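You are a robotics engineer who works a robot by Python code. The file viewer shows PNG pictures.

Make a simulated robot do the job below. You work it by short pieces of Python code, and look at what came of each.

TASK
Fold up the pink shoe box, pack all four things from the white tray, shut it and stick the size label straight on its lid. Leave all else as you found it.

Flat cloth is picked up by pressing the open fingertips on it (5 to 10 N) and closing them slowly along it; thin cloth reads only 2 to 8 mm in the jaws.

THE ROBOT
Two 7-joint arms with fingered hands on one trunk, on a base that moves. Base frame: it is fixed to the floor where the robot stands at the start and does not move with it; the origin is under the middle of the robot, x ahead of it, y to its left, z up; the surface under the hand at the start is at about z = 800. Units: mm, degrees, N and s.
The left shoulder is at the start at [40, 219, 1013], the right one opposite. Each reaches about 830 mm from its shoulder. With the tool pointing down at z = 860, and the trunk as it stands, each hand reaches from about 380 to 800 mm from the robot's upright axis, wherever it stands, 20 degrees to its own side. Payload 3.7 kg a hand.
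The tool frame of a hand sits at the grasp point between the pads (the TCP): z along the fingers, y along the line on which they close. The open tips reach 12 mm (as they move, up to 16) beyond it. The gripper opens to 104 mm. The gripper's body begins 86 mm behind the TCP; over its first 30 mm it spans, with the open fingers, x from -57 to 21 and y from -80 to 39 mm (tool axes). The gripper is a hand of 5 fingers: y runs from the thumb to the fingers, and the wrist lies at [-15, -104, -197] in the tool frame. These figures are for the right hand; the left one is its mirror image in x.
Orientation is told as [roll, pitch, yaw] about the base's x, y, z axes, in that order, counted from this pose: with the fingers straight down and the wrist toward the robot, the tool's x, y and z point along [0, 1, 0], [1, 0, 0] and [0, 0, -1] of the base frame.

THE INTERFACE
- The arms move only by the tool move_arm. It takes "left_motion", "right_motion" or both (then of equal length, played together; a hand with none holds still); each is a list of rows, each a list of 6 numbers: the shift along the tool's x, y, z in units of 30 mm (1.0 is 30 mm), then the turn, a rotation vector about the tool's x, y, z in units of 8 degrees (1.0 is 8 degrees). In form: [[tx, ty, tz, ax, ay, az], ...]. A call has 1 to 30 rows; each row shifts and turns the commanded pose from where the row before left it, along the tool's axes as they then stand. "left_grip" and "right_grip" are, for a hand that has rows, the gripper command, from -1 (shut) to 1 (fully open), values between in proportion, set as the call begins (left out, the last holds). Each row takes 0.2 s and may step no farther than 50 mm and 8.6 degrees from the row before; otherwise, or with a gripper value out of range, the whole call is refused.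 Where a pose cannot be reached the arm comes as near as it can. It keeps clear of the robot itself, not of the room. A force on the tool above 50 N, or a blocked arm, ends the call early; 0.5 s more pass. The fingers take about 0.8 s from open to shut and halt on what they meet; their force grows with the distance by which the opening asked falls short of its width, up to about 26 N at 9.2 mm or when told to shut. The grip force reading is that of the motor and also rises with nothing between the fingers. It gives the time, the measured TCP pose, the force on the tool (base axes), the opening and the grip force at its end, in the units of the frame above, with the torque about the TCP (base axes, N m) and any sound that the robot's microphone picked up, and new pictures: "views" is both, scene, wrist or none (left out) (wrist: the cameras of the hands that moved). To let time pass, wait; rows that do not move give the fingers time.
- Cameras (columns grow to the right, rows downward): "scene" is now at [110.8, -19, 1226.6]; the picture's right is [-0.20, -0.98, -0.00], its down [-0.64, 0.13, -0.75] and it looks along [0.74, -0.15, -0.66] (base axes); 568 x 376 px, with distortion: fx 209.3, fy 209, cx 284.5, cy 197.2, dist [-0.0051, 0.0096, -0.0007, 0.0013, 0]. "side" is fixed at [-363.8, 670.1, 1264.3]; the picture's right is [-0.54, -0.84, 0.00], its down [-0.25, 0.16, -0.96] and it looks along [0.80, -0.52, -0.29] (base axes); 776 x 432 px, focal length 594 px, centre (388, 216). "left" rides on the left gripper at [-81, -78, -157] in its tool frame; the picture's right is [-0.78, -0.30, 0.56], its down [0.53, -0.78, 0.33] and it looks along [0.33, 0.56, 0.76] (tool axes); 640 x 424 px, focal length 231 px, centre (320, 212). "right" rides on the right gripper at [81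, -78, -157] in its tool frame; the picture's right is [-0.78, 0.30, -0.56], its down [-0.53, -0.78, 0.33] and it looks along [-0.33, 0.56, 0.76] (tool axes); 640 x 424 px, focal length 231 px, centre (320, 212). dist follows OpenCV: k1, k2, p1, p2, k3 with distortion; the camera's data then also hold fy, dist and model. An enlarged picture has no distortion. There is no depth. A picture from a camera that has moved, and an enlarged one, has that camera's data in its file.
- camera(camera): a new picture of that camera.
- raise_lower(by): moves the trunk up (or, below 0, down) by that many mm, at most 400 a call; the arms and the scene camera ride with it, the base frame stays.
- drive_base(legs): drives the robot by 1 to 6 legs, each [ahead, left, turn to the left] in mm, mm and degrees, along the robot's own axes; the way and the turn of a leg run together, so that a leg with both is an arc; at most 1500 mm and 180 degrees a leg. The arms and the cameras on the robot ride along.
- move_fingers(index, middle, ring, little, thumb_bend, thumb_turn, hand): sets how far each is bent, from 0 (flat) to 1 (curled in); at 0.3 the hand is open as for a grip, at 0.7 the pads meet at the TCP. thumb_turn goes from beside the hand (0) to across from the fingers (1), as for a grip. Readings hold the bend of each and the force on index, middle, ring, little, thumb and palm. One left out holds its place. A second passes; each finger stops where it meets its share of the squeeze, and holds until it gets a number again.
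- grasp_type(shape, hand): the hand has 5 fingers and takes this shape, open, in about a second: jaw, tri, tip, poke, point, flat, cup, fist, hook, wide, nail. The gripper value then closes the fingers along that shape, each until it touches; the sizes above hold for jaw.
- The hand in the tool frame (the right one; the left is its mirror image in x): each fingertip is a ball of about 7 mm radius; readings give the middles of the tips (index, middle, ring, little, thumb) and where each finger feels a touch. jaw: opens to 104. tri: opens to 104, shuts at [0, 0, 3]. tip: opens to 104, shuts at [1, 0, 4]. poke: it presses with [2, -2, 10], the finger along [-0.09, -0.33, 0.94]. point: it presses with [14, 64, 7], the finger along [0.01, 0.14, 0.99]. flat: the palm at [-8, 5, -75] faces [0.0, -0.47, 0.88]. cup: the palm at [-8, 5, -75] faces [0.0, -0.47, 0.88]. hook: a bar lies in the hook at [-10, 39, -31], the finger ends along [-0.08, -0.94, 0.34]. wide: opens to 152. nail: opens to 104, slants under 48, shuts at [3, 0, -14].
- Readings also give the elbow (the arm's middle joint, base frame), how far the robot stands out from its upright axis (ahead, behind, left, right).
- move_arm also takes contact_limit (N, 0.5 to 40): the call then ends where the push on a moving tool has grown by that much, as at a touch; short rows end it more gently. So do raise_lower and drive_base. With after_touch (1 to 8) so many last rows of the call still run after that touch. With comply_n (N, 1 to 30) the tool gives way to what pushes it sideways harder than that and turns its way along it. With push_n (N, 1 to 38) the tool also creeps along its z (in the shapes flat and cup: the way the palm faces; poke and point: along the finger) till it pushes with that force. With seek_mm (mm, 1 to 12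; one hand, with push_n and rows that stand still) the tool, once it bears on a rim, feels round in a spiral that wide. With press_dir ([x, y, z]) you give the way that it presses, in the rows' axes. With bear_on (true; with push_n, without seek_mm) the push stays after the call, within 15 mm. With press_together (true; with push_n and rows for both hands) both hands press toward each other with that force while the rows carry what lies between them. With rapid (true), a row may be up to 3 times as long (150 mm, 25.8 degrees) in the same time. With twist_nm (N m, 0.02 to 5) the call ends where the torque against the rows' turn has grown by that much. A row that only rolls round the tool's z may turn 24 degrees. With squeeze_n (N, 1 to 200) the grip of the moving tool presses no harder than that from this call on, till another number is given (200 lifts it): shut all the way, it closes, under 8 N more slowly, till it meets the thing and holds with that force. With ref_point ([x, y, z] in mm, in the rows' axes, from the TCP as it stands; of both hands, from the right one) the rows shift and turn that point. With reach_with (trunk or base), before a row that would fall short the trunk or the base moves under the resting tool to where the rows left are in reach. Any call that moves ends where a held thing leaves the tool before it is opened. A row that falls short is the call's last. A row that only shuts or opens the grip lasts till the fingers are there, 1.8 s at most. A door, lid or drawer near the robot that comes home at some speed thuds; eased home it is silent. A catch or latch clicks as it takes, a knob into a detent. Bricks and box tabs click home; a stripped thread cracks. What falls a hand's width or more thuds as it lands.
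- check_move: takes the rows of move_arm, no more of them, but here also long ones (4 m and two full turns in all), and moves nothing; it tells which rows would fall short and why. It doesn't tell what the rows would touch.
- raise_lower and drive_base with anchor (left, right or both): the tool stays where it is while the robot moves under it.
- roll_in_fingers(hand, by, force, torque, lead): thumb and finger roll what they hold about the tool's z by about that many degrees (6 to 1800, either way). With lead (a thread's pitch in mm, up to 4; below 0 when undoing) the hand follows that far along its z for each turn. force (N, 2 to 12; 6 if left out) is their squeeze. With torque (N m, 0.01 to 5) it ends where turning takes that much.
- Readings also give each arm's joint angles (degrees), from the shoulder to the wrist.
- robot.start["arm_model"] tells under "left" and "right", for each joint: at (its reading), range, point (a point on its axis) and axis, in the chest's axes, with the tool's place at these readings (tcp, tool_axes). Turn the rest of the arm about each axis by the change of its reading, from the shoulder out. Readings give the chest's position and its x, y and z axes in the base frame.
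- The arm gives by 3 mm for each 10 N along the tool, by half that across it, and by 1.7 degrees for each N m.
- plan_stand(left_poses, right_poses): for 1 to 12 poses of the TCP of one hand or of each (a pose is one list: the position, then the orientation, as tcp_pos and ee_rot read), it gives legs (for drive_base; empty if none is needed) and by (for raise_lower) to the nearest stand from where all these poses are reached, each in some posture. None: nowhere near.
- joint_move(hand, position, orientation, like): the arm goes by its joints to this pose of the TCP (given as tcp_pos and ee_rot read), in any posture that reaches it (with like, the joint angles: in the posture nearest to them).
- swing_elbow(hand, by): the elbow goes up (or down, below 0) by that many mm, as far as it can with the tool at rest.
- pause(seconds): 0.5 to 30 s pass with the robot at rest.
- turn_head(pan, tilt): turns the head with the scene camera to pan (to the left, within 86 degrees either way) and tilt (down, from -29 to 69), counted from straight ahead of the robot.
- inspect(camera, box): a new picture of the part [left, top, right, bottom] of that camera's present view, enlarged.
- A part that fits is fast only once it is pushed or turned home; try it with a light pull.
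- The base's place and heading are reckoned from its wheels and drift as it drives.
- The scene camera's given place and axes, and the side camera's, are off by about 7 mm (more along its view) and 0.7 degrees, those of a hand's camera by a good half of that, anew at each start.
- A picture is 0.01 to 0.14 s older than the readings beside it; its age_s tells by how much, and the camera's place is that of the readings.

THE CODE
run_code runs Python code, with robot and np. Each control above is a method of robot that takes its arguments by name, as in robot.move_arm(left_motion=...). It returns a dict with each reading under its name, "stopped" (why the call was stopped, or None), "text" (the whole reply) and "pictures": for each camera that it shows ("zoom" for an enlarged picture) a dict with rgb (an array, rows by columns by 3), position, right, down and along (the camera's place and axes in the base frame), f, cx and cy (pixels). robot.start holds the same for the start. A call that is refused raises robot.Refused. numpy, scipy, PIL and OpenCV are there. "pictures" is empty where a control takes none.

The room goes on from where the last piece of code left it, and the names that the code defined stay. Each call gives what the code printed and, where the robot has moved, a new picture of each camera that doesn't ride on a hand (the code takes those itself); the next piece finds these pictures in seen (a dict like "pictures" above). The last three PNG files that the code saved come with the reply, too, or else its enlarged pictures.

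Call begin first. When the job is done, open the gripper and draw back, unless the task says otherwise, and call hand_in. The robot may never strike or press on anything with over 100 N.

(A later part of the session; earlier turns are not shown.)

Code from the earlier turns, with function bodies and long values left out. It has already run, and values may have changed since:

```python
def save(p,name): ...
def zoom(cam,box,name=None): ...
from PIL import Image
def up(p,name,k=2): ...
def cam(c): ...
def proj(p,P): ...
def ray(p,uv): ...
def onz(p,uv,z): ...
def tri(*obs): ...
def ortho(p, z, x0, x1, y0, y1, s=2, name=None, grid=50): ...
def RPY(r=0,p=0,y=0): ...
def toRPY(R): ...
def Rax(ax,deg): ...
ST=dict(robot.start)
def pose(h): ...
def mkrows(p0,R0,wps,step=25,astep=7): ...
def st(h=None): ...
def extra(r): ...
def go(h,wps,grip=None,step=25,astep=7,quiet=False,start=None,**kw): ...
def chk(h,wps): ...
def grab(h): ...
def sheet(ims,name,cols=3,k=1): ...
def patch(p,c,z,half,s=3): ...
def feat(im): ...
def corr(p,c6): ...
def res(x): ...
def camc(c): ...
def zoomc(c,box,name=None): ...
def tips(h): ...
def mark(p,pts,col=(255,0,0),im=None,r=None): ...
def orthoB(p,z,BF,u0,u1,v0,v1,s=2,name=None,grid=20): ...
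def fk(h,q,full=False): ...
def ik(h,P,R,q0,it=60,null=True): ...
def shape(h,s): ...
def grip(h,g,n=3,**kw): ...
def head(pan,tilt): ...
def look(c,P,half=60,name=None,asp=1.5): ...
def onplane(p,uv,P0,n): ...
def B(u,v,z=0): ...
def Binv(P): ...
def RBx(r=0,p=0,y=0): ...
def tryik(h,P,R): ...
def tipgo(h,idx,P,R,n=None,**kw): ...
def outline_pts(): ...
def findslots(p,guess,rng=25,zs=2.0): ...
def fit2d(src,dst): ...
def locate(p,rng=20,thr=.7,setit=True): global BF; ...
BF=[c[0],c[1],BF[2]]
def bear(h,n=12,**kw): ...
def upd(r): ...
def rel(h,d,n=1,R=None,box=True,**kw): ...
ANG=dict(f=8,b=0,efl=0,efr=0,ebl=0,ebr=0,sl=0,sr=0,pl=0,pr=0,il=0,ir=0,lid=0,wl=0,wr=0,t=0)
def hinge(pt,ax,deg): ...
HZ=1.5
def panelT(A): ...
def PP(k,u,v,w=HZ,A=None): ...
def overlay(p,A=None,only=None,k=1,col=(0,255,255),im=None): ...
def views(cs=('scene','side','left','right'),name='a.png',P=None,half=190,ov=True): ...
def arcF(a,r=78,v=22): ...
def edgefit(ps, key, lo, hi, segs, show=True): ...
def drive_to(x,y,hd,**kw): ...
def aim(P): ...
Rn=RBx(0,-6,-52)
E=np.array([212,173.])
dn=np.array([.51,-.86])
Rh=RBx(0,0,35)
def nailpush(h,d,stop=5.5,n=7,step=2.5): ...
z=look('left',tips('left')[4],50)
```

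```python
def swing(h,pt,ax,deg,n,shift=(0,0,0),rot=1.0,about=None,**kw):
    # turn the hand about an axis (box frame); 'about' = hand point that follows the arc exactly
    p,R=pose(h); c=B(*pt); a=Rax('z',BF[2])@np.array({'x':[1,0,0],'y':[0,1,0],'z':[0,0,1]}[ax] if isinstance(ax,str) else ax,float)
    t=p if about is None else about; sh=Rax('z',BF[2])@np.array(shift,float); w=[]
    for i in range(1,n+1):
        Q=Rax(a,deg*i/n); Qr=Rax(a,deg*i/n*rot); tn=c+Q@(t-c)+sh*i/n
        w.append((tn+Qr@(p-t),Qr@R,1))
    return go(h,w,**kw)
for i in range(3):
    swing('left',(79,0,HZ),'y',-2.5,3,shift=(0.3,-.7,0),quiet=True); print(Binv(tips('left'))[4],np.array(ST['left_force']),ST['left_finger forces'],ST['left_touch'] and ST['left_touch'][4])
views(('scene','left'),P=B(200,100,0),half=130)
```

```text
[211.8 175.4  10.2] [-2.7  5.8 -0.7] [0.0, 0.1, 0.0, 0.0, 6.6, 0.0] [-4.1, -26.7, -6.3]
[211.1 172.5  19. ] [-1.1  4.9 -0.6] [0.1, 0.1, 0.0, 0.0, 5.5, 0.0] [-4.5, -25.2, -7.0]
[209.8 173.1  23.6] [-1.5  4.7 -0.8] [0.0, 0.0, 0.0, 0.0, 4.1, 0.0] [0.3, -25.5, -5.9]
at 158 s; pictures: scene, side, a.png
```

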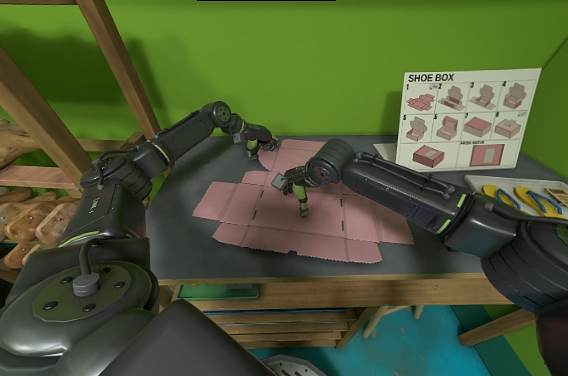

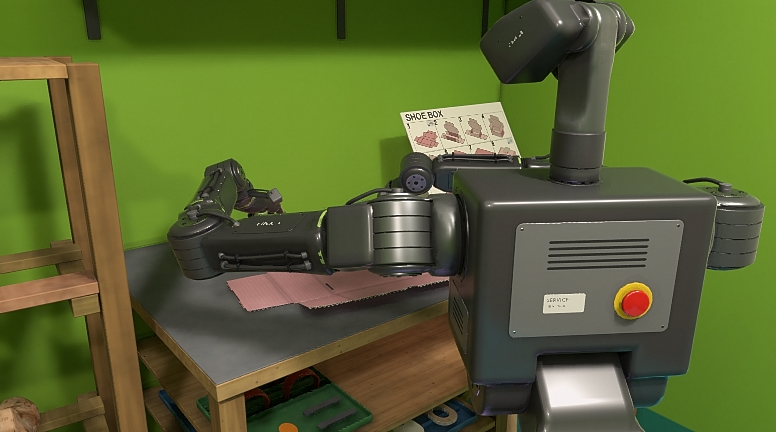

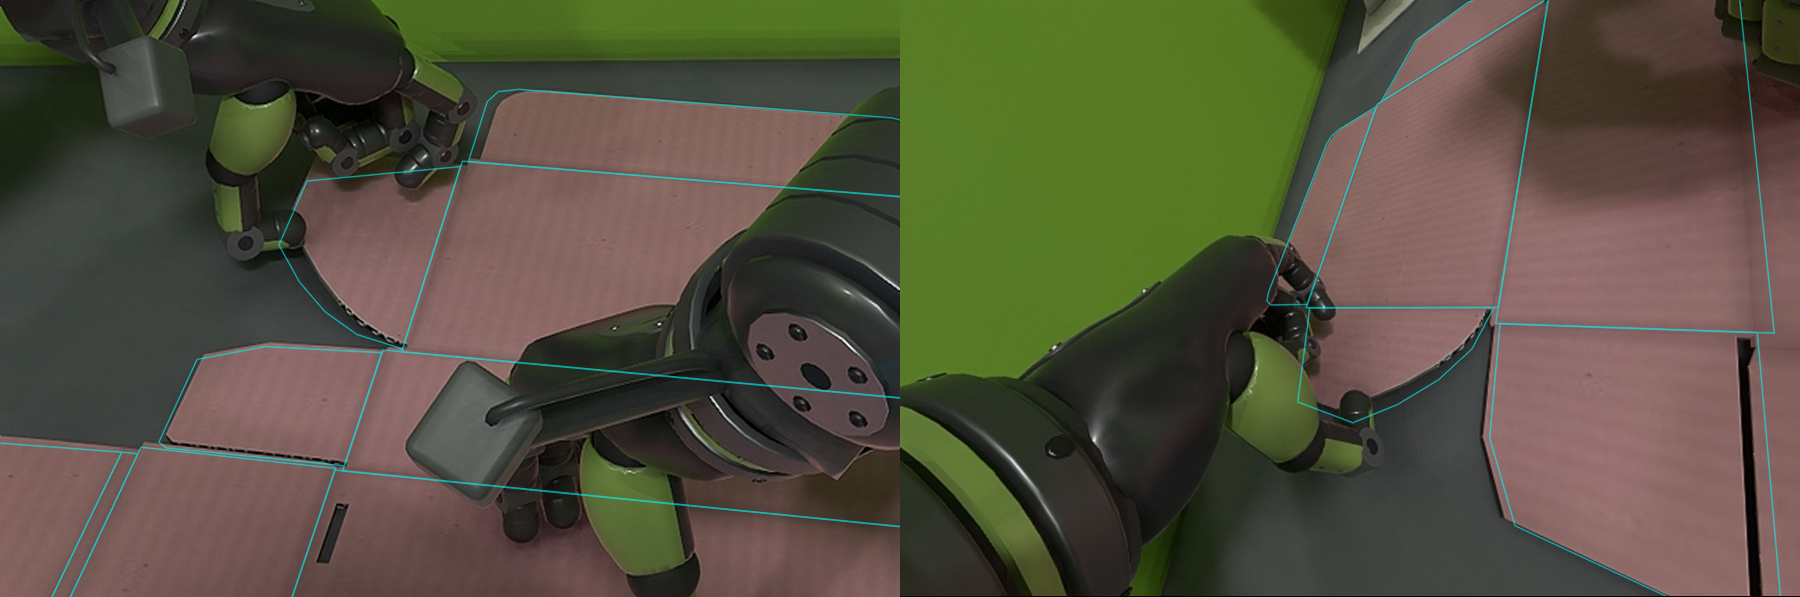

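```python
for i in range(8):
    f=ST['left_force'][1]
    s=float(np.clip((3.8-f)*.5,-.7,1.5))
    swing('left',(79,0,HZ),'y',-3,3,shift=(0.3*s,-s,0),quiet=True); print(Binv(tips('left'))[4],np.array(ST['left_force']),ST['left_finger forces'],ST['left_touch'] and ST['left_touch'][4])
    if ST['left_finger forces'][4]<.6: break
views(('scene','left'),P=B(200,100,30),half=150)
```

```text
L [852.  200.5 822.8] [  8.7 -12.2 -57.5] F [0.  0.4 0.3] op 45.8 ff [0.1 0.1 0.  0.1 0.  0. ] J [ 64  66 -54  72  94 -51 -35]
   err [-3.5  2.6  0.8] 0.2
[211.9 171.2  29.5] [0.  0.4 0.3] [0.1, 0.1, 0.0, 0.1, 0.0, 0.0] None
at 160 s; pictures: scene, side, a.png
```

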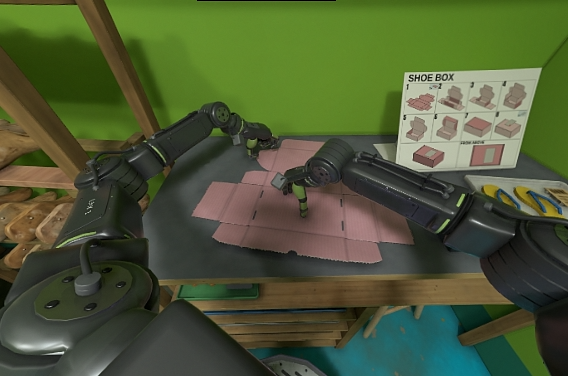

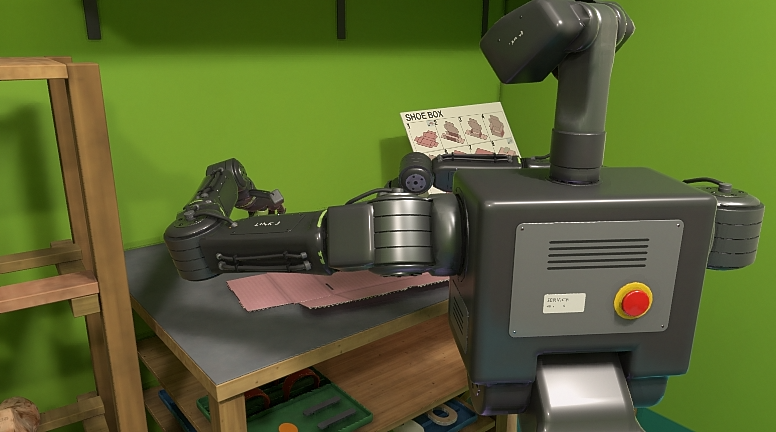

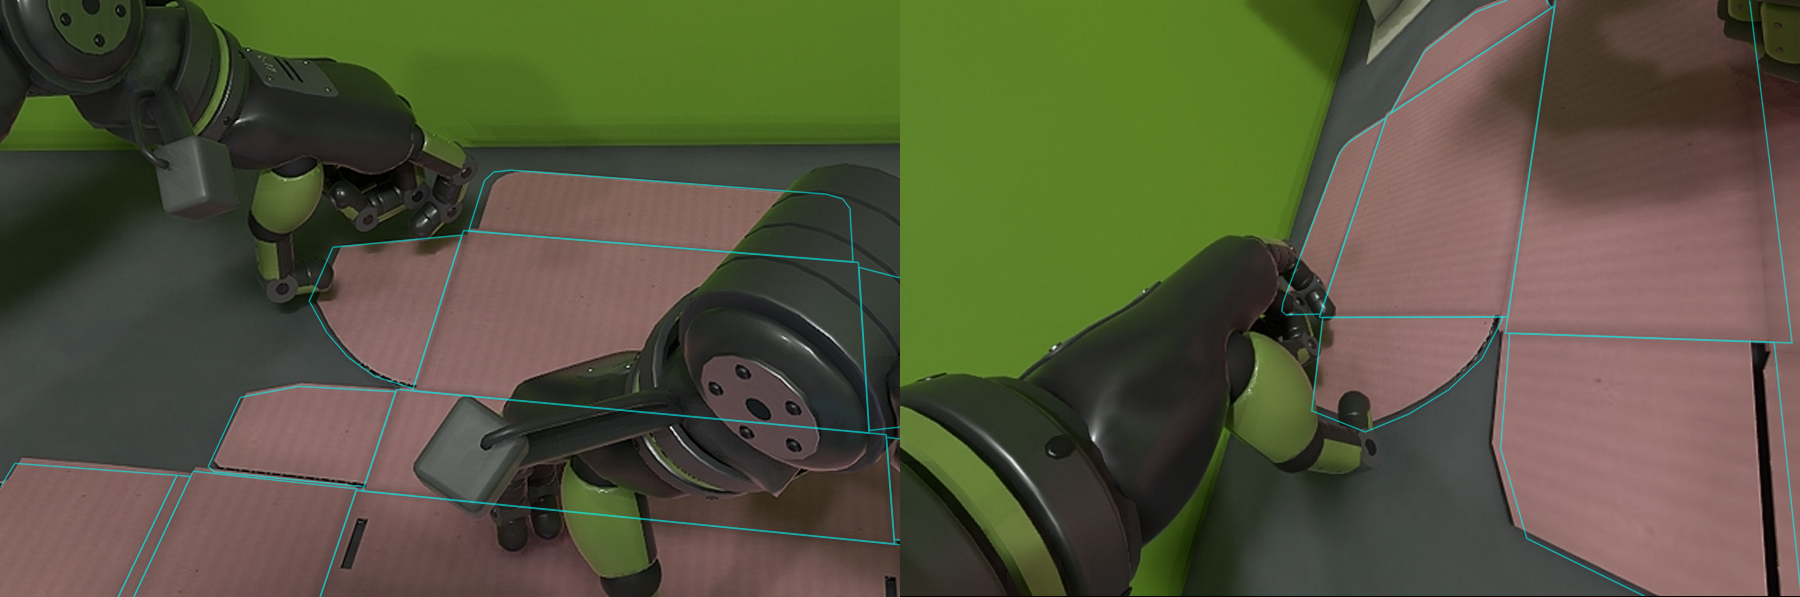

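```python
rel('left',[-10,18,0],3,quiet=True)
locate(camc('right'),12); locate(look('scene',B(0,0,0),130),12,setit=False)
Rn=RBx(0,-6,-55)
tipgo('left',4,B(*(E-dn*12),20),Rn,quiet=True)
tipgo('left',4,B(*(E-dn*12),3),Rn,10,contact_limit=2,quiet=True)
nailpush('left',dn,stop=5,n=9)
z=look('left',tips('left')[4],70); Image.fromarray(overlay(z,k=1.5)).save('a.png')
```

```text
[([42.3, 115.8], 0.96), ([-39.9, 116.8], 0.96), ([41.3, -116.8], 0.88), ([-30.3, -112.5], 0.19)]
BF [608.6  70.6  -4.3] [0.7 0.5 0.5]
[([42.6, 116.5], 0.91), ([-40.6, 116.8], 0.92), ([41.9, -116.5], 0.86), ([-41.9, -116.1], 0.93)]
BF [609.1  70.8  -4.6] [0.3 0.3 0.5 0.5]
  >> stopped in row 10 (left hand): the force on the tool changed by as much as was asked; the commanded pose now lies on the row's line, as far along as the tool got
L [845.5 210.9 796.9] [  0.1  -6.  -59.2] F [0.9 0.7 0.2] op 45.4 ff [0.  0.  0.  0.1 0.7 0. ] J [ 66  60 -53  59 100 -63 -43]
   err [-0.5 -0.5 -4.5] 0.2
[207.  181.9   6.2] f 0.9 [-0.1  0.9  3.4] 2.5 [2.0, -33.9, -6.8]
[207.9 181.2   7.3] f 0.1 [0.2 0.2 1.5] 1.7 [2.5, -32.8, -7.6]
[210.8 178.1   6.8] f -0.7 [ 0.8 -0.4  1.4] 1.2 [2.4, -33.0, -7.1]
[210.1 175.3   6.8] f 0.9 [0.5 1.3 1.6] 2.1 [1.1, -28.1, -7.9]
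[210.7 176.5   6.9] f 4.9 [-1.4  4.8  0.3] 5.9 [-0.1, -26.9, -6.8]
[210.8 174.8   6.9] f 8.6 [-3.5  7.9  1.8] 9.0 [-0.6, -26.9, -6.6]
at 169 s; pictures: scene, side, a.png
```

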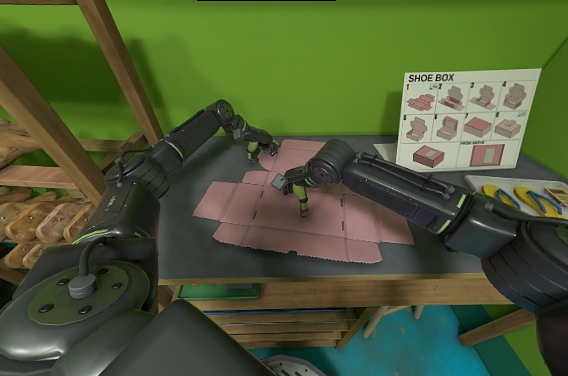

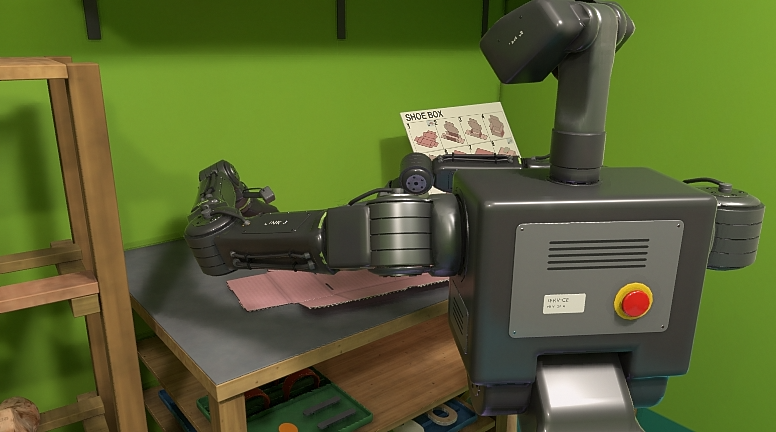

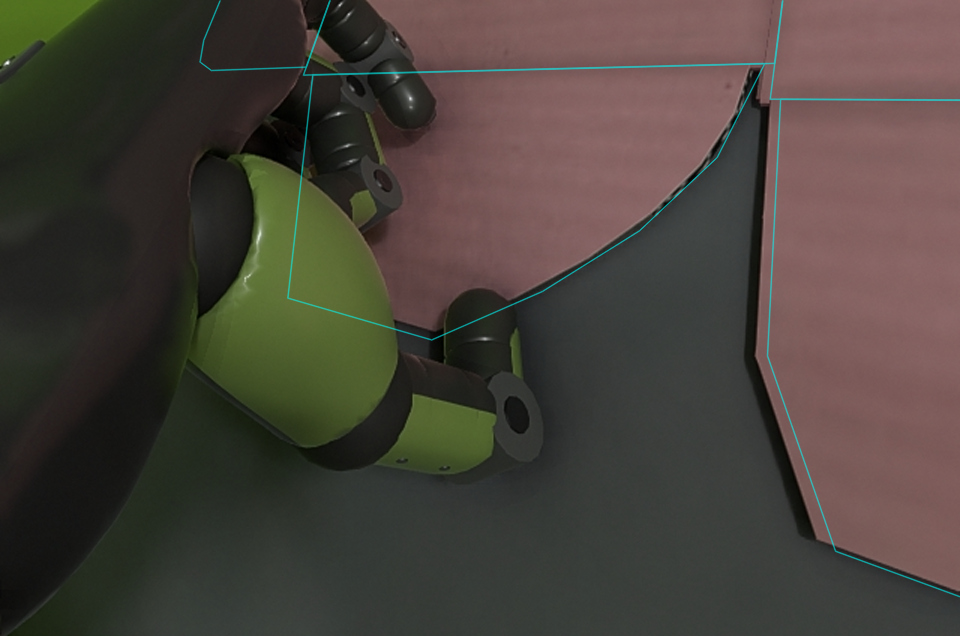

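```python
for i,(a0,a1) in enumerate([(0,20),(20,35),(35,50)]):
    c=lambda a:B(213,112+59*np.cos(np.radians(a)),HZ+59*np.sin(np.radians(a)))
    p,R=pose('left')
    go('left',[(p+c(a)-c(a0),R,1) for a in np.linspace(a0,a1,7)[1:]],quiet=True)
    print(Binv(tips('left'))[4],np.array(ST['left_force']),ST['left_finger forces'],ST['left_touch'] and ST['left_touch'][4])
    if ST['left_finger forces'][4]<.6: break
ANG['wl']=a1
views(('scene','left'),P=B(200,100,30),half=150)
```

```text
[213.2 170.5  27.3] [-2.8  7.  -0.1] [0.0, 0.1, 0.0, 0.1, 6.8, 0.0] [1.7, -25.0, -6.5]
[213.9 162.8  40.3] [-1.5  6.1  1.2] [0.0, 0.1, 0.0, 0.0, 6.0, 0.0] [1.2, -26.2, -5.4]
[212.8 152.   53.2] [-2.5  6.7  4. ] [0.0, 0.0, 0.1, 0.0, 7.8, 0.0] [1.1, -25.9, -5.8]
at 174 s; pictures: scene, side, a.png
```

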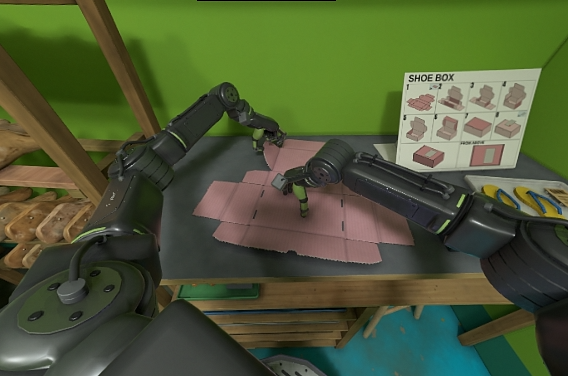

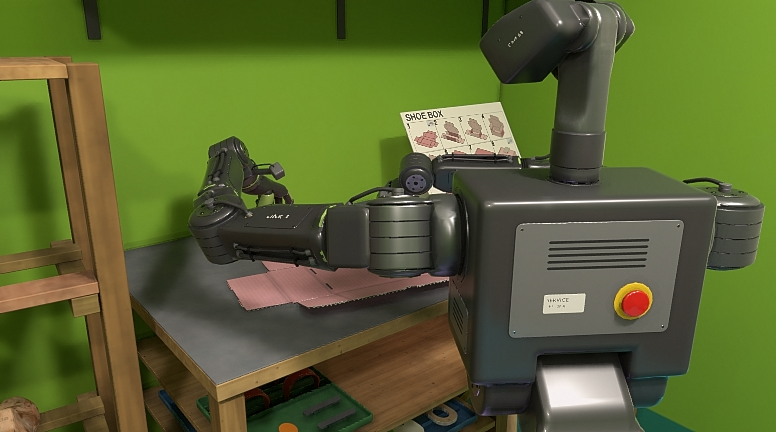

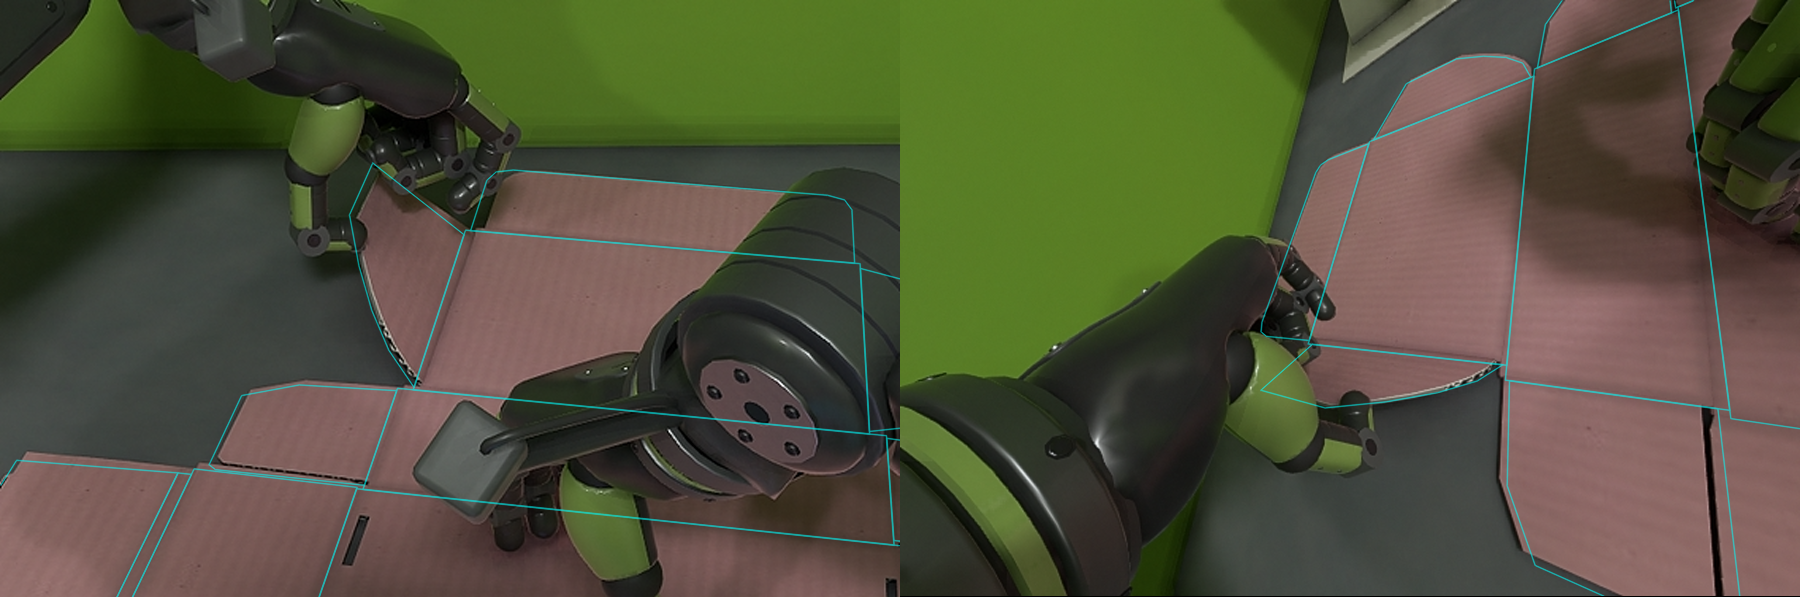

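```python
t=tips('left')[4]+Rax('z',BF[2])@np.array([2,-4,-5.])
swing('left',(0,112,HZ),'x',26,8,rot=.6,about=t,shift=(0,.3,.8)); print(Binv(tips('left'))[[0,4]],ST['left_finger forces'],ST['left_touch'] and ST['left_touch'][4])
ANG['wl']=76
views(('scene','left'),'a.png',P=B(200,100,30),half=150)
rel('left',[-8,25,6],6,quiet=True); rel('left',[-10,10,40],3,quiet=True)
locate(camc('right'),12); locate(look('scene',B(0,0,0),130),12)
ps=[look('scene',B(200,130,30),100),camc('left')]
ANG['wl']=edgefit(ps,'wl',10,90,[('wl',((227,182),(282,182))),('wl',((200,166),(227,182))),('wl',((282,182),(306,112)))])
views(('scene','left'),'b.png',P=B(200,100,30),half=150)
```

```text
L [849.3 154.5 848.8] [  9.3   6.7 -58.8] F [-0.4  0.   1.2] op 44.2 ff [0.  0.  0.  0.  0.  0.1] J [ 80  51 -61  61  79 -74 -28]
   err [-1.3  3.4 -0.3] 0.4
[[249.9  74.2  57.9]
 [214.2 123.9  64.3]] [0.0, 0.0, 0.0, 0.0, 0.0, 0.1] None
[([43.6, 116.5], 0.96), ([-39.3, 117.8], 0.95), ([40.9, -117.5], 0.88), ([-35.3, -104.8], 0.19)]
BF [609.3  70.8  -5.1] [0.2 0.3 0.3]
[([43.3, 116.5], 0.91), ([-40.3, 116.8], 0.91), ([42.3, -117.1], 0.86), ([-41.6, -116.8], 0.92)]
BF [610.2  70.5  -5.3] [0.2 0.2 0.3 0.3]
wl [(np.float64(24.0), 791), (np.float64(23.0), 781), (np.float64(25.0), 743), (np.float64(22.0), 700), (np.float64(26.0), 645)]
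at 179 s; pictures: scene, side, a.png, b.png
```

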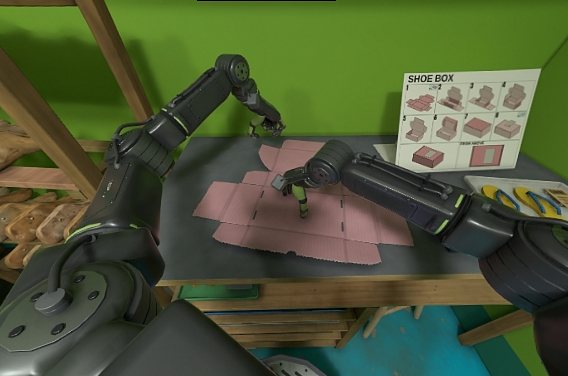

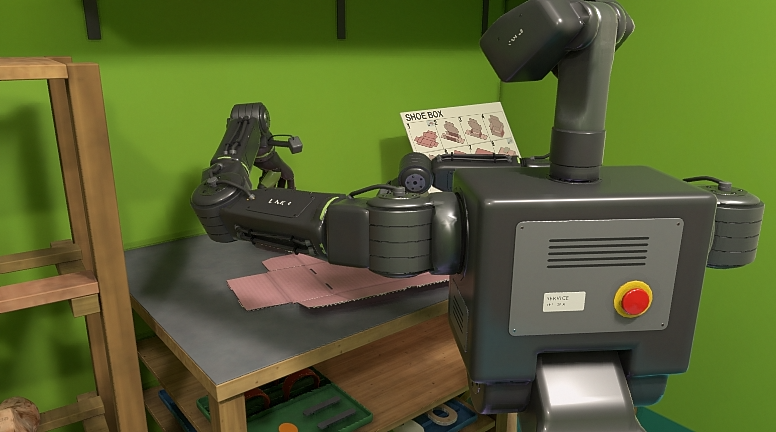

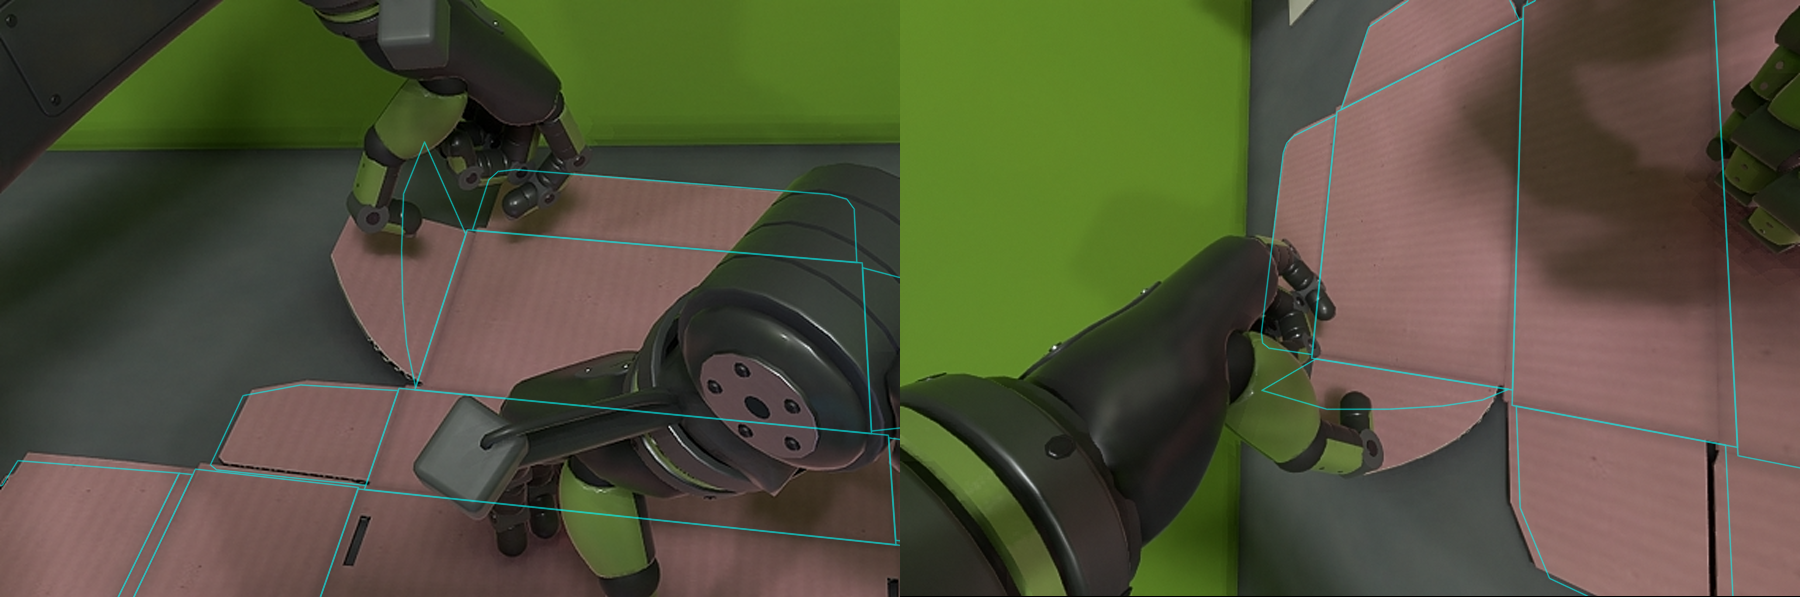

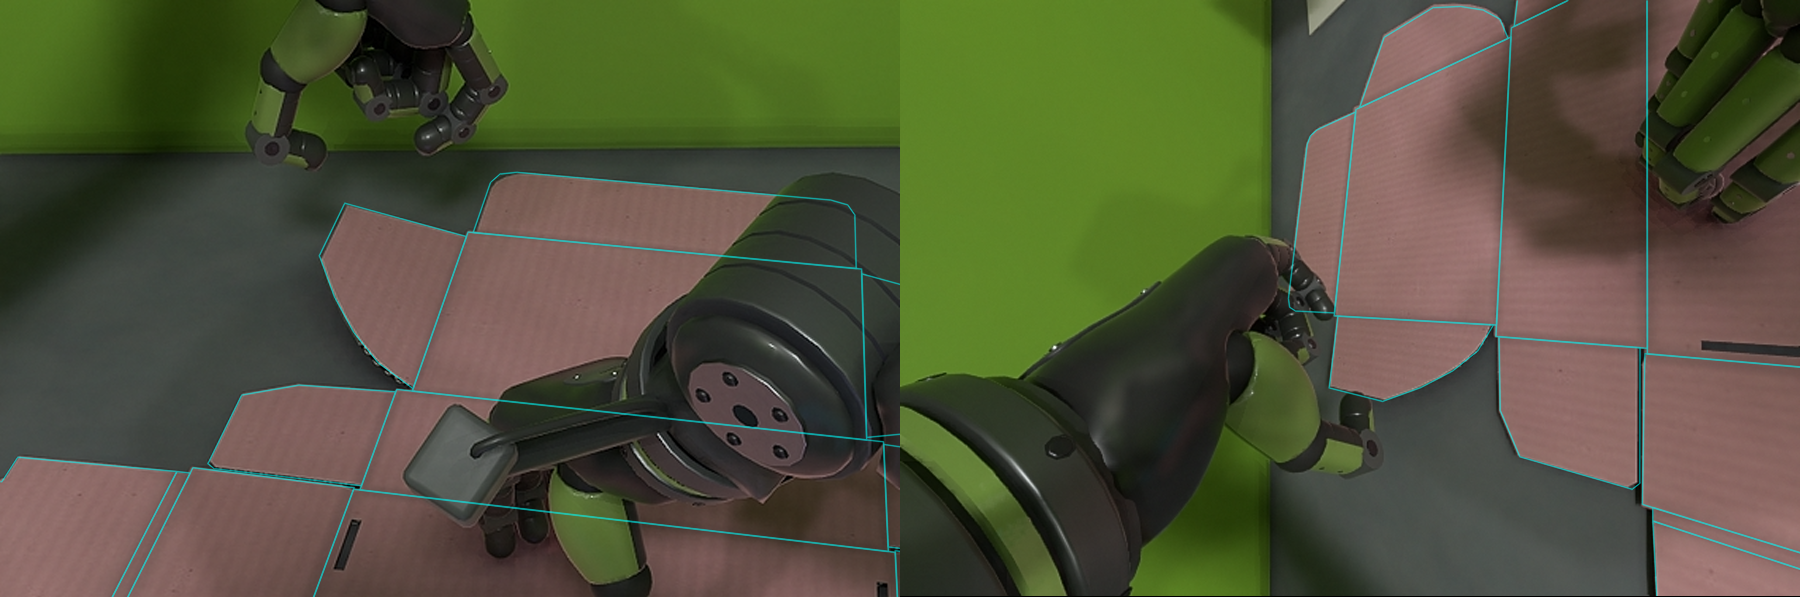

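```python
Rn=RBx(0,-18,-62)
tryik('left',B(240,130,0),Rn)
tipgo('left',4,B(212,200,60),Rn,quiet=True)
tipgo('left',4,B(214,196,12.5),Rn,8,contact_limit=3)
tipgo('left',4,B(234,153,12.5),Rn,12,contact_limit=5)
print(Binv(tips('left')),ST['left_finger forces'],ST['left_touch'])
views(('scene','left'),'b.png',P=B(200,100,30),half=150)
```

```text
left [ 55.  47. -19.  49.  89. -73. -60.] 0.0 0.0 elbow [527. 366. 905.] wrist [813. 331. 956.]
L [856.8 216.3 808.8] [ -0.5 -18.  -67.3] F [ 0.   0.2 -0.1] op 44.2 ff [0.  0.1 0.  0.  0.1 0. ] J [ 62  58 -43  48 112 -67 -64]
   err [-1.5 -1.3  1.7] 0.5
  >> stopped in row 12 (left hand): the force on the tool changed by as much as was asked; the commanded pose now lies on the row's line, as far along as the tool got
L [869.9 174.5 811.5] [  0.1 -17.9 -67.5] F [-0.1  2.1  0.5] op 45.0 ff [0.1 0.  0.1 0.  1.5 0. ] J [ 65  52 -44  45 108 -66 -62]
   err [ 1.3 -4.1 -1. ] 0.2
[[259.8 105.6  33.2]
 [248.3 147.9  53.4]
 [260.6 160.2  60.8]
 [268.5 168.4  67.3]
 [232.6 156.5  15.7]] [0.1, 0.0, 0.1, 0.0, 1.5, 0.0] [None, None, None, None, [-0.3, -40.3, -37.5]]
at 187 s; pictures: scene, side, b.png
```

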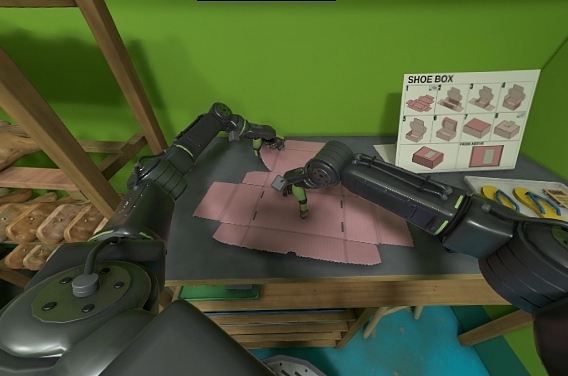

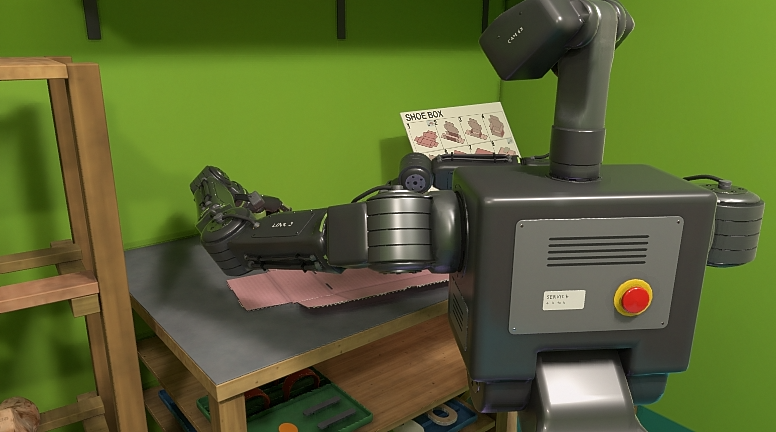

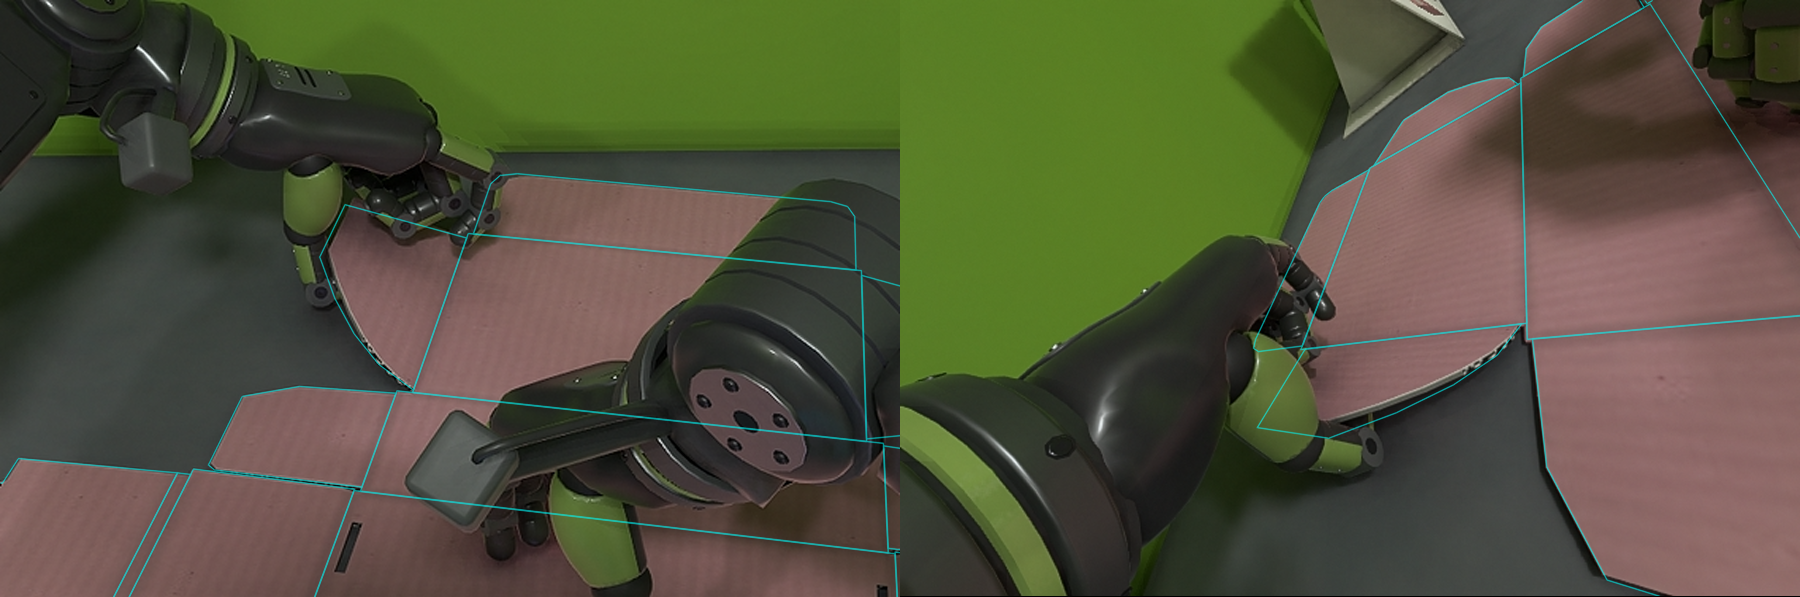

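```python
rel('left',[0,-3,14],4,quiet=True)
for i in range(3):
    swing('left',(79,0,HZ),'y',-10,5,rot=.6,about=tips('left')[4],shift=(0,-1,0),quiet=True); print(Binv(tips('left'))[4],np.array(ST['left_force']),ST['left_finger forces'],ST['left_touch'] and ST['left_touch'][4],ST['right_force'])
    if ST['left_finger forces'][4]<.6: break
ANG['b']=25;ANG['wl']=45
views(('scene','right'),P=B(180,50,60),half=170)
```

```text
[224.6 152.8  55.2] [ 0.5  1.5 -2.4] [0.0, 0.0, 0.0, 0.1, 1.9, 0.1] [-3.9, -26.3, -18.9] [1.8, -0.1, 28.5]
[213.9 151.   76.9] [ 2.2  1.4 -1.8] [0.0, 0.1, 0.0, 0.0, 1.8, 0.0] [-4.4, -26.3, -17.4] [1.9, -1.1, 27.3]
[196.1 148.8 101.6] [ 0.5  1.4 -1.4] [0.0, 0.0, 0.0, 0.0, 2.0, 0.1] [-4.6, -25.5, -16.4] [2.5, 0.4, 28.2]
at 192 s; pictures: scene, side, a.png
```

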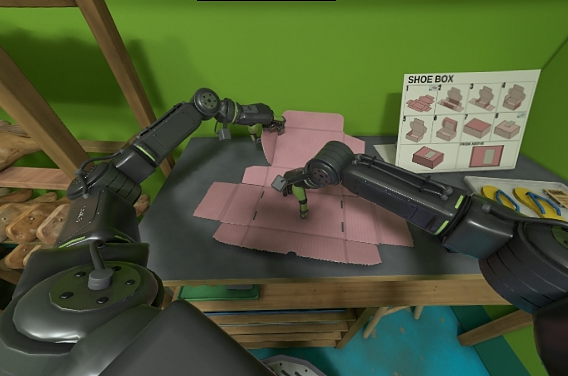

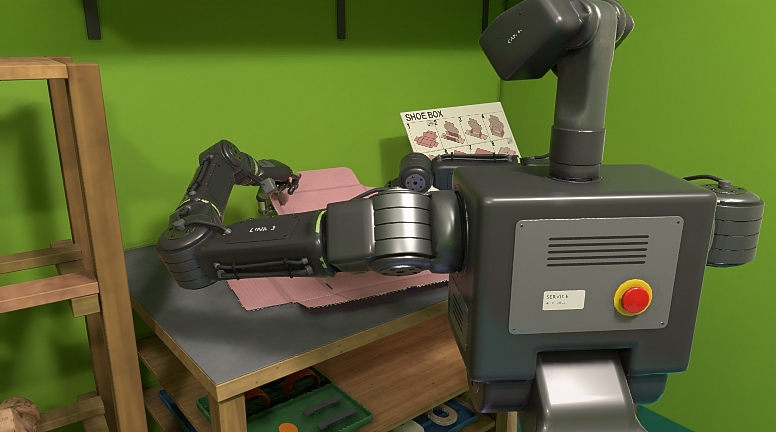

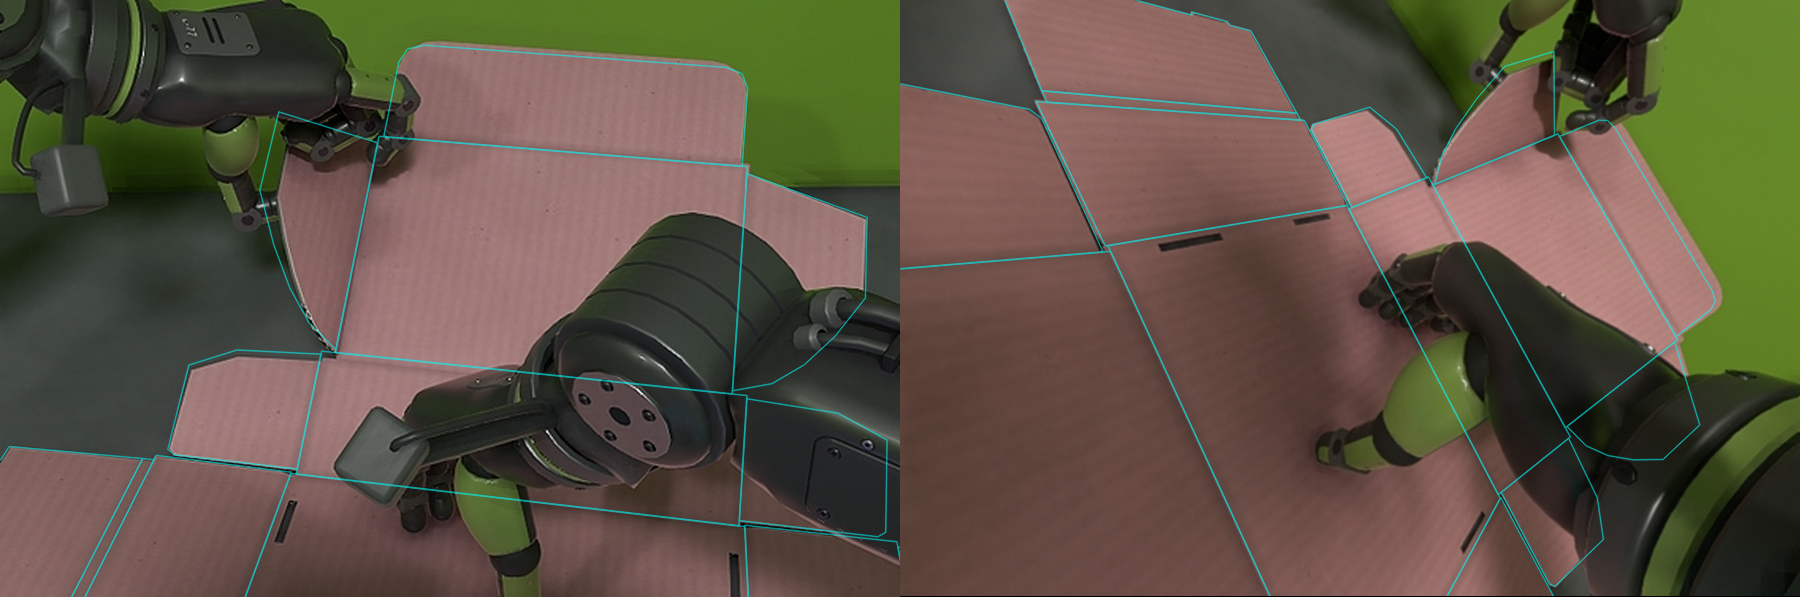

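```python
for i in range(4):
    swing('left',(79,0,HZ),'y',-11.5,5,rot=.75,about=tips('left')[4],shift=(0,-1,0),quiet=True); print(Binv(tips('left'))[4],np.array(ST['left_force']),ST['left_finger forces'],ST['right_finger forces'],ST['left_elbow'])
    if ST['left_finger forces'][4]<.6: break
ANG['b']=67;ANG['wl']=55;ANG['lid']=8
views(('scene','right'),P=B(120,50,110),half=200); st()
```

```text
[173.1 148.4 123.8] [-0.5  0.2  0. ] [0.0, 0.1, 0.0, 0.0, 0.0, 0.0] [1.0, 10.9, 0.0, 0.0, 15.8, 0.0] [462.0, 485.5, 971.5]
L [811.2 171.  927.3] [ 27.  -28.4 -78. ] F [-0.5  0.2  0. ] op 46.0 ff [0.  0.1 0.  0.  0.  0. ] J [ 48  76 -35  91 108 -39 -54]
R [625.2  85.3 812.8] [-0.3 -0.6 30.9] F [ 2.7  0.6 28.2] op 78.5 ff [ 1.  10.9  0.   0.  15.8  0. ] J [ 89 -11 -90  71  72 -56  28]
at 193 s; pictures: scene, side, a.png
```

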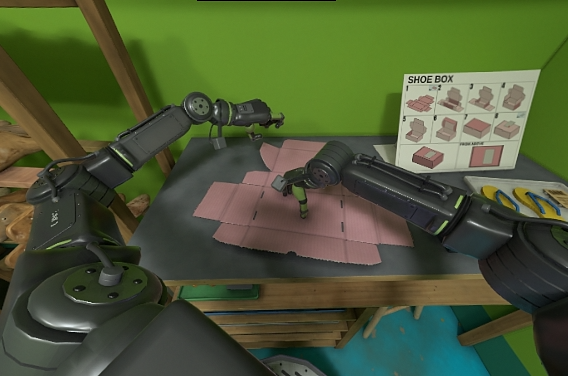

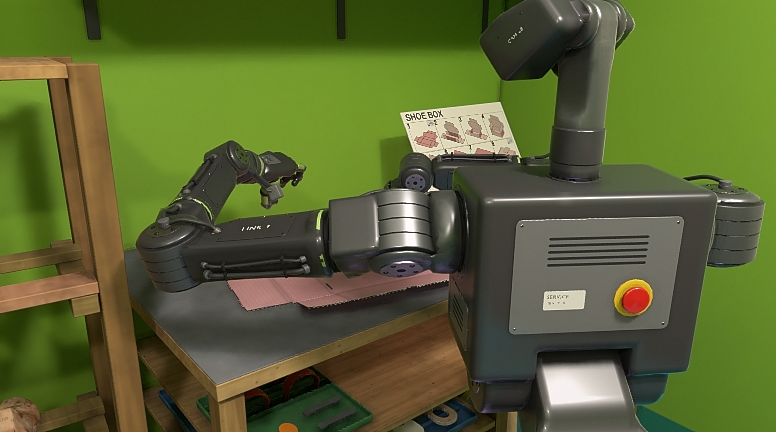

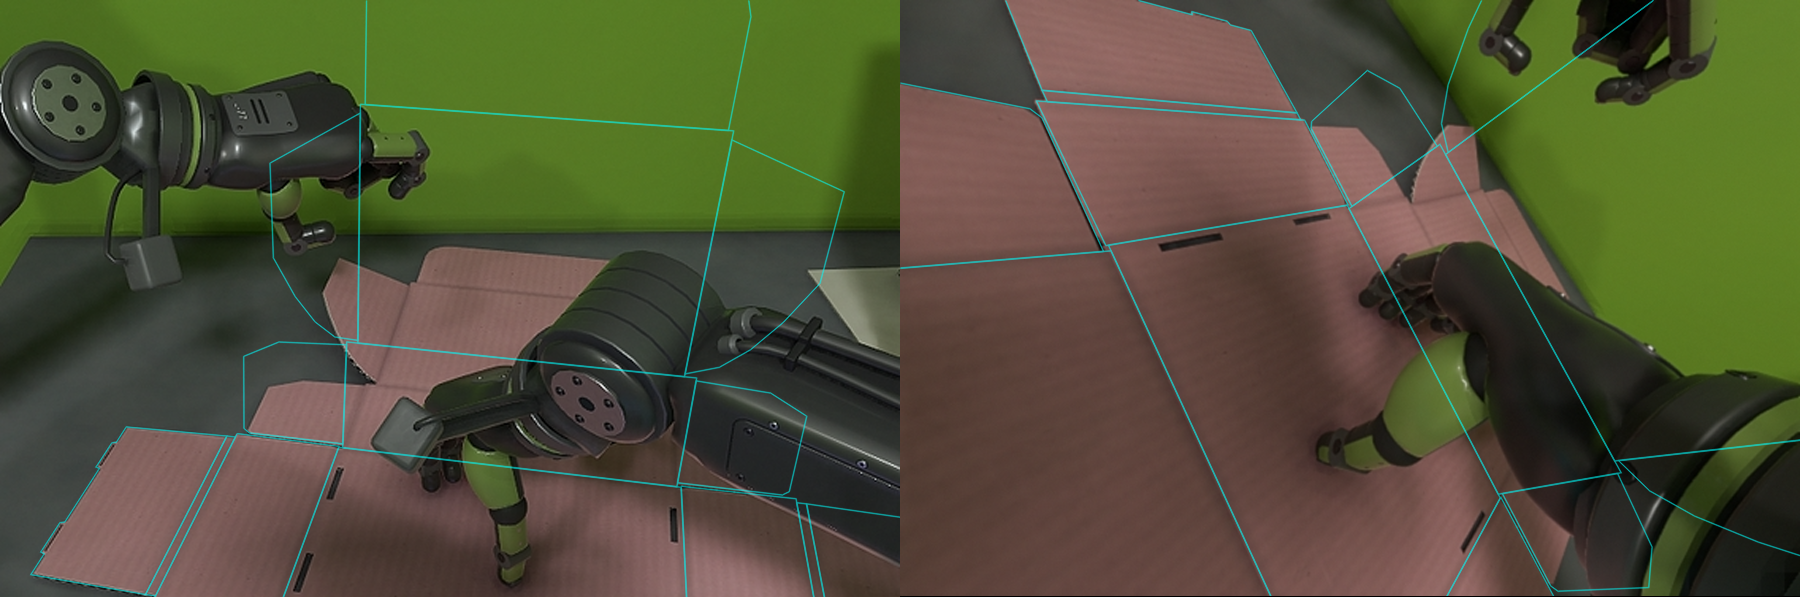

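```python
ANG.update(b=0,lid=0)
rel('right',[0,0,25],3,quiet=True); rel('right',[-40,-40,50],4,quiet=True)
locate(look('scene',B(0,0,0),130),12)
ps=[look('scene',B(200,130,30),100),camc('left')]
ANG['wl']=edgefit(ps,'wl',10,90,[('wl',((227,182),(282,182))),('wl',((200,166),(227,182))),('wl',((282,182),(306,112)))])
def wingpose(th,gam,w=70,u=222,r=46,lidb=0):
    A=dict(ANG); A.update(b=th,lid=lidb,wl=w); T=panelT(A)['wl']; Rb=Rax('z',BF[2])@T[:3,:3]
    eu,er,n=Rb.T; g=np.radians(gam); z=-er*np.cos(g)+eu*np.sin(g); y=n; x=np.cross(y,z)
    return PP('wl',u,112+r,HZ,A),np.array([x,y,z]).T
def pathik(h,wps):
    q=np.array(ST[h+'_joint angles'],float)
    for P,R in [w[:2] for w in wps]:
        q,e,ea=ik(h,np.array(P),R,q,40); _,_,pts,_=fk(h,q,True); cm=P+R@np.array([-81 if h=='left' else 81,-78,-157])
        print(q.round(),round(e,1),round(ea,1),'elb',pts[3].round(),'wr',Binv(pts[5]).round(),'cam',Binv(cm).round())
gamf=lambda th:24-th*79/120
pathik('left',[wingpose(t,gamf(t)) for t in range(0,130,15)])
shape('right','poke')
Rh=RBx(0,-22,20)
go('right',(B(-20,-25,30),Rh))
go('right',(B(-20,-25,0),Rh,15),contact_limit=4)
def down(h): return [float(x) for x in pose(h)[1].T@np.array([0,0,-1.])]
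bear('right',20,press_dir=down('right'))
print(Binv(tips('right')),ST['right_touch'])
```

```text
R [624.   85.  821.9] [-0.2  0.1 31. ] F [-0.5 -0.2  0.3] op 80.1 ff [0.1 0.1 0.  0.  0.1 0. ] J [ 90 -11 -89  72  73 -57  28]
   err [ 1.2  0.3 15.9] 0.7
[([41.3, 116.5], 0.89), ([-41.6, 116.5], 0.92), ([41.3, -116.8], 0.93), ([-41.6, -116.8], 0.93)]
BF [610.   70.4  -5.3] [0.2 0.2 0.2 0.2]
wl [(np.float64(32.0), 757), (np.float64(31.0), 751), (np.float64(33.0), 611), (np.float64(30.0), 580), (np.float64(34.0), 417)]
[ 51.  52. -17.  59. 100. -74. -85.] 0.0 0.0 elb [513. 395. 908.] wr [155. 290. 184.] cam [ 84. 239. 122.]
[ 47.  53. -10.  67.  99. -77. -85.] 0.0 0.0 elb [506. 404. 904.] wr [135. 293. 214.] cam [ 68. 246. 145.]
[ 43.  57.  -6.  77. 101. -77. -85.] 0.0 0.0 elb [494. 424. 905.] wr [106. 294. 241.] cam [ 44. 253. 164.]
[ 36.  61.  -1.  87. 103. -75. -85.] 0.0 0.0 elb [476. 448. 906.] wr [ 70. 293. 262.] cam [ 13. 257. 177.]
[ 26.  64.   8.  99. 104. -73. -84.] 0.0 0.0 elb [454. 472. 906.] wr [ 26. 290. 275.] cam [-23. 260. 184.]
[ 13.  65.  21. 110. 102. -72. -84.] 0.0 0.0 elb [428. 490. 897.] wr [-22. 285. 278.] cam [-62. 261. 181.]
[  0.  61.  34. 122.  98. -73. -84.] 0.0 0.0 elb [399. 498. 877.] wr [-72. 278. 271.] cam [-102.  261.  169.]
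[-10.  55.  43. 133.  93. -73. -85.] 0.0 0.0 elb [364. 500. 850.] wr [-121.  270.  252.] cam [-141.  259.  147.]
[-19.  47.  48. 142.  86. -72. -89.] 0.0 0.0 elb [317. 495. 821.] wr [-166.  260.  222.] cam [-175.  255.  115.]
R [587.2  49.3 831.7] [  0.3 -21.9  14.6] F [ 0.1 -1.5 -0.3] op 0.0 ff [0.  0.1 0.1 0.  0.  0. ] J [ 84   4 -91 105  29 -63  72]
   err [ 0.6 -2.  -0.7] 0.3
  >> stopped in row 12 (right hand): the force on the tool changed by as much as was asked; the commanded pose now lies on the row's line, as far along as the tool got
R [588.1  49.4 812. ] [  0.2 -21.9  14.6] F [0.2 0.1 1. ] op 0.0 ff [1.  0.1 0.1 0.  0.1 0. ] J [ 82   4 -93 104  26 -61  74]
   err [ -0.3  -2.1 -11. ] 0.2
R [587.9  49.8 810.7] [  0.1 -23.1  14.4] F [-2.2 -2.6 20.1] op 0.0 ff [19.9  0.   0.   0.1  0.   0. ] J [ 81   4 -93 104  24 -62  74]
[[-19.2 -20.    7.4]
 [-38.  -37.7  50.7]
 [-39.4 -56.   56.9]
 [-37.4 -68.   63.1]
 [-41.8 -23.3  45.3]] [[4.9, 3.6, 9.7], None, None, None, None]
at 203 s; pictures: scene, side, 283_zoom.png, 285_zoom.png
```

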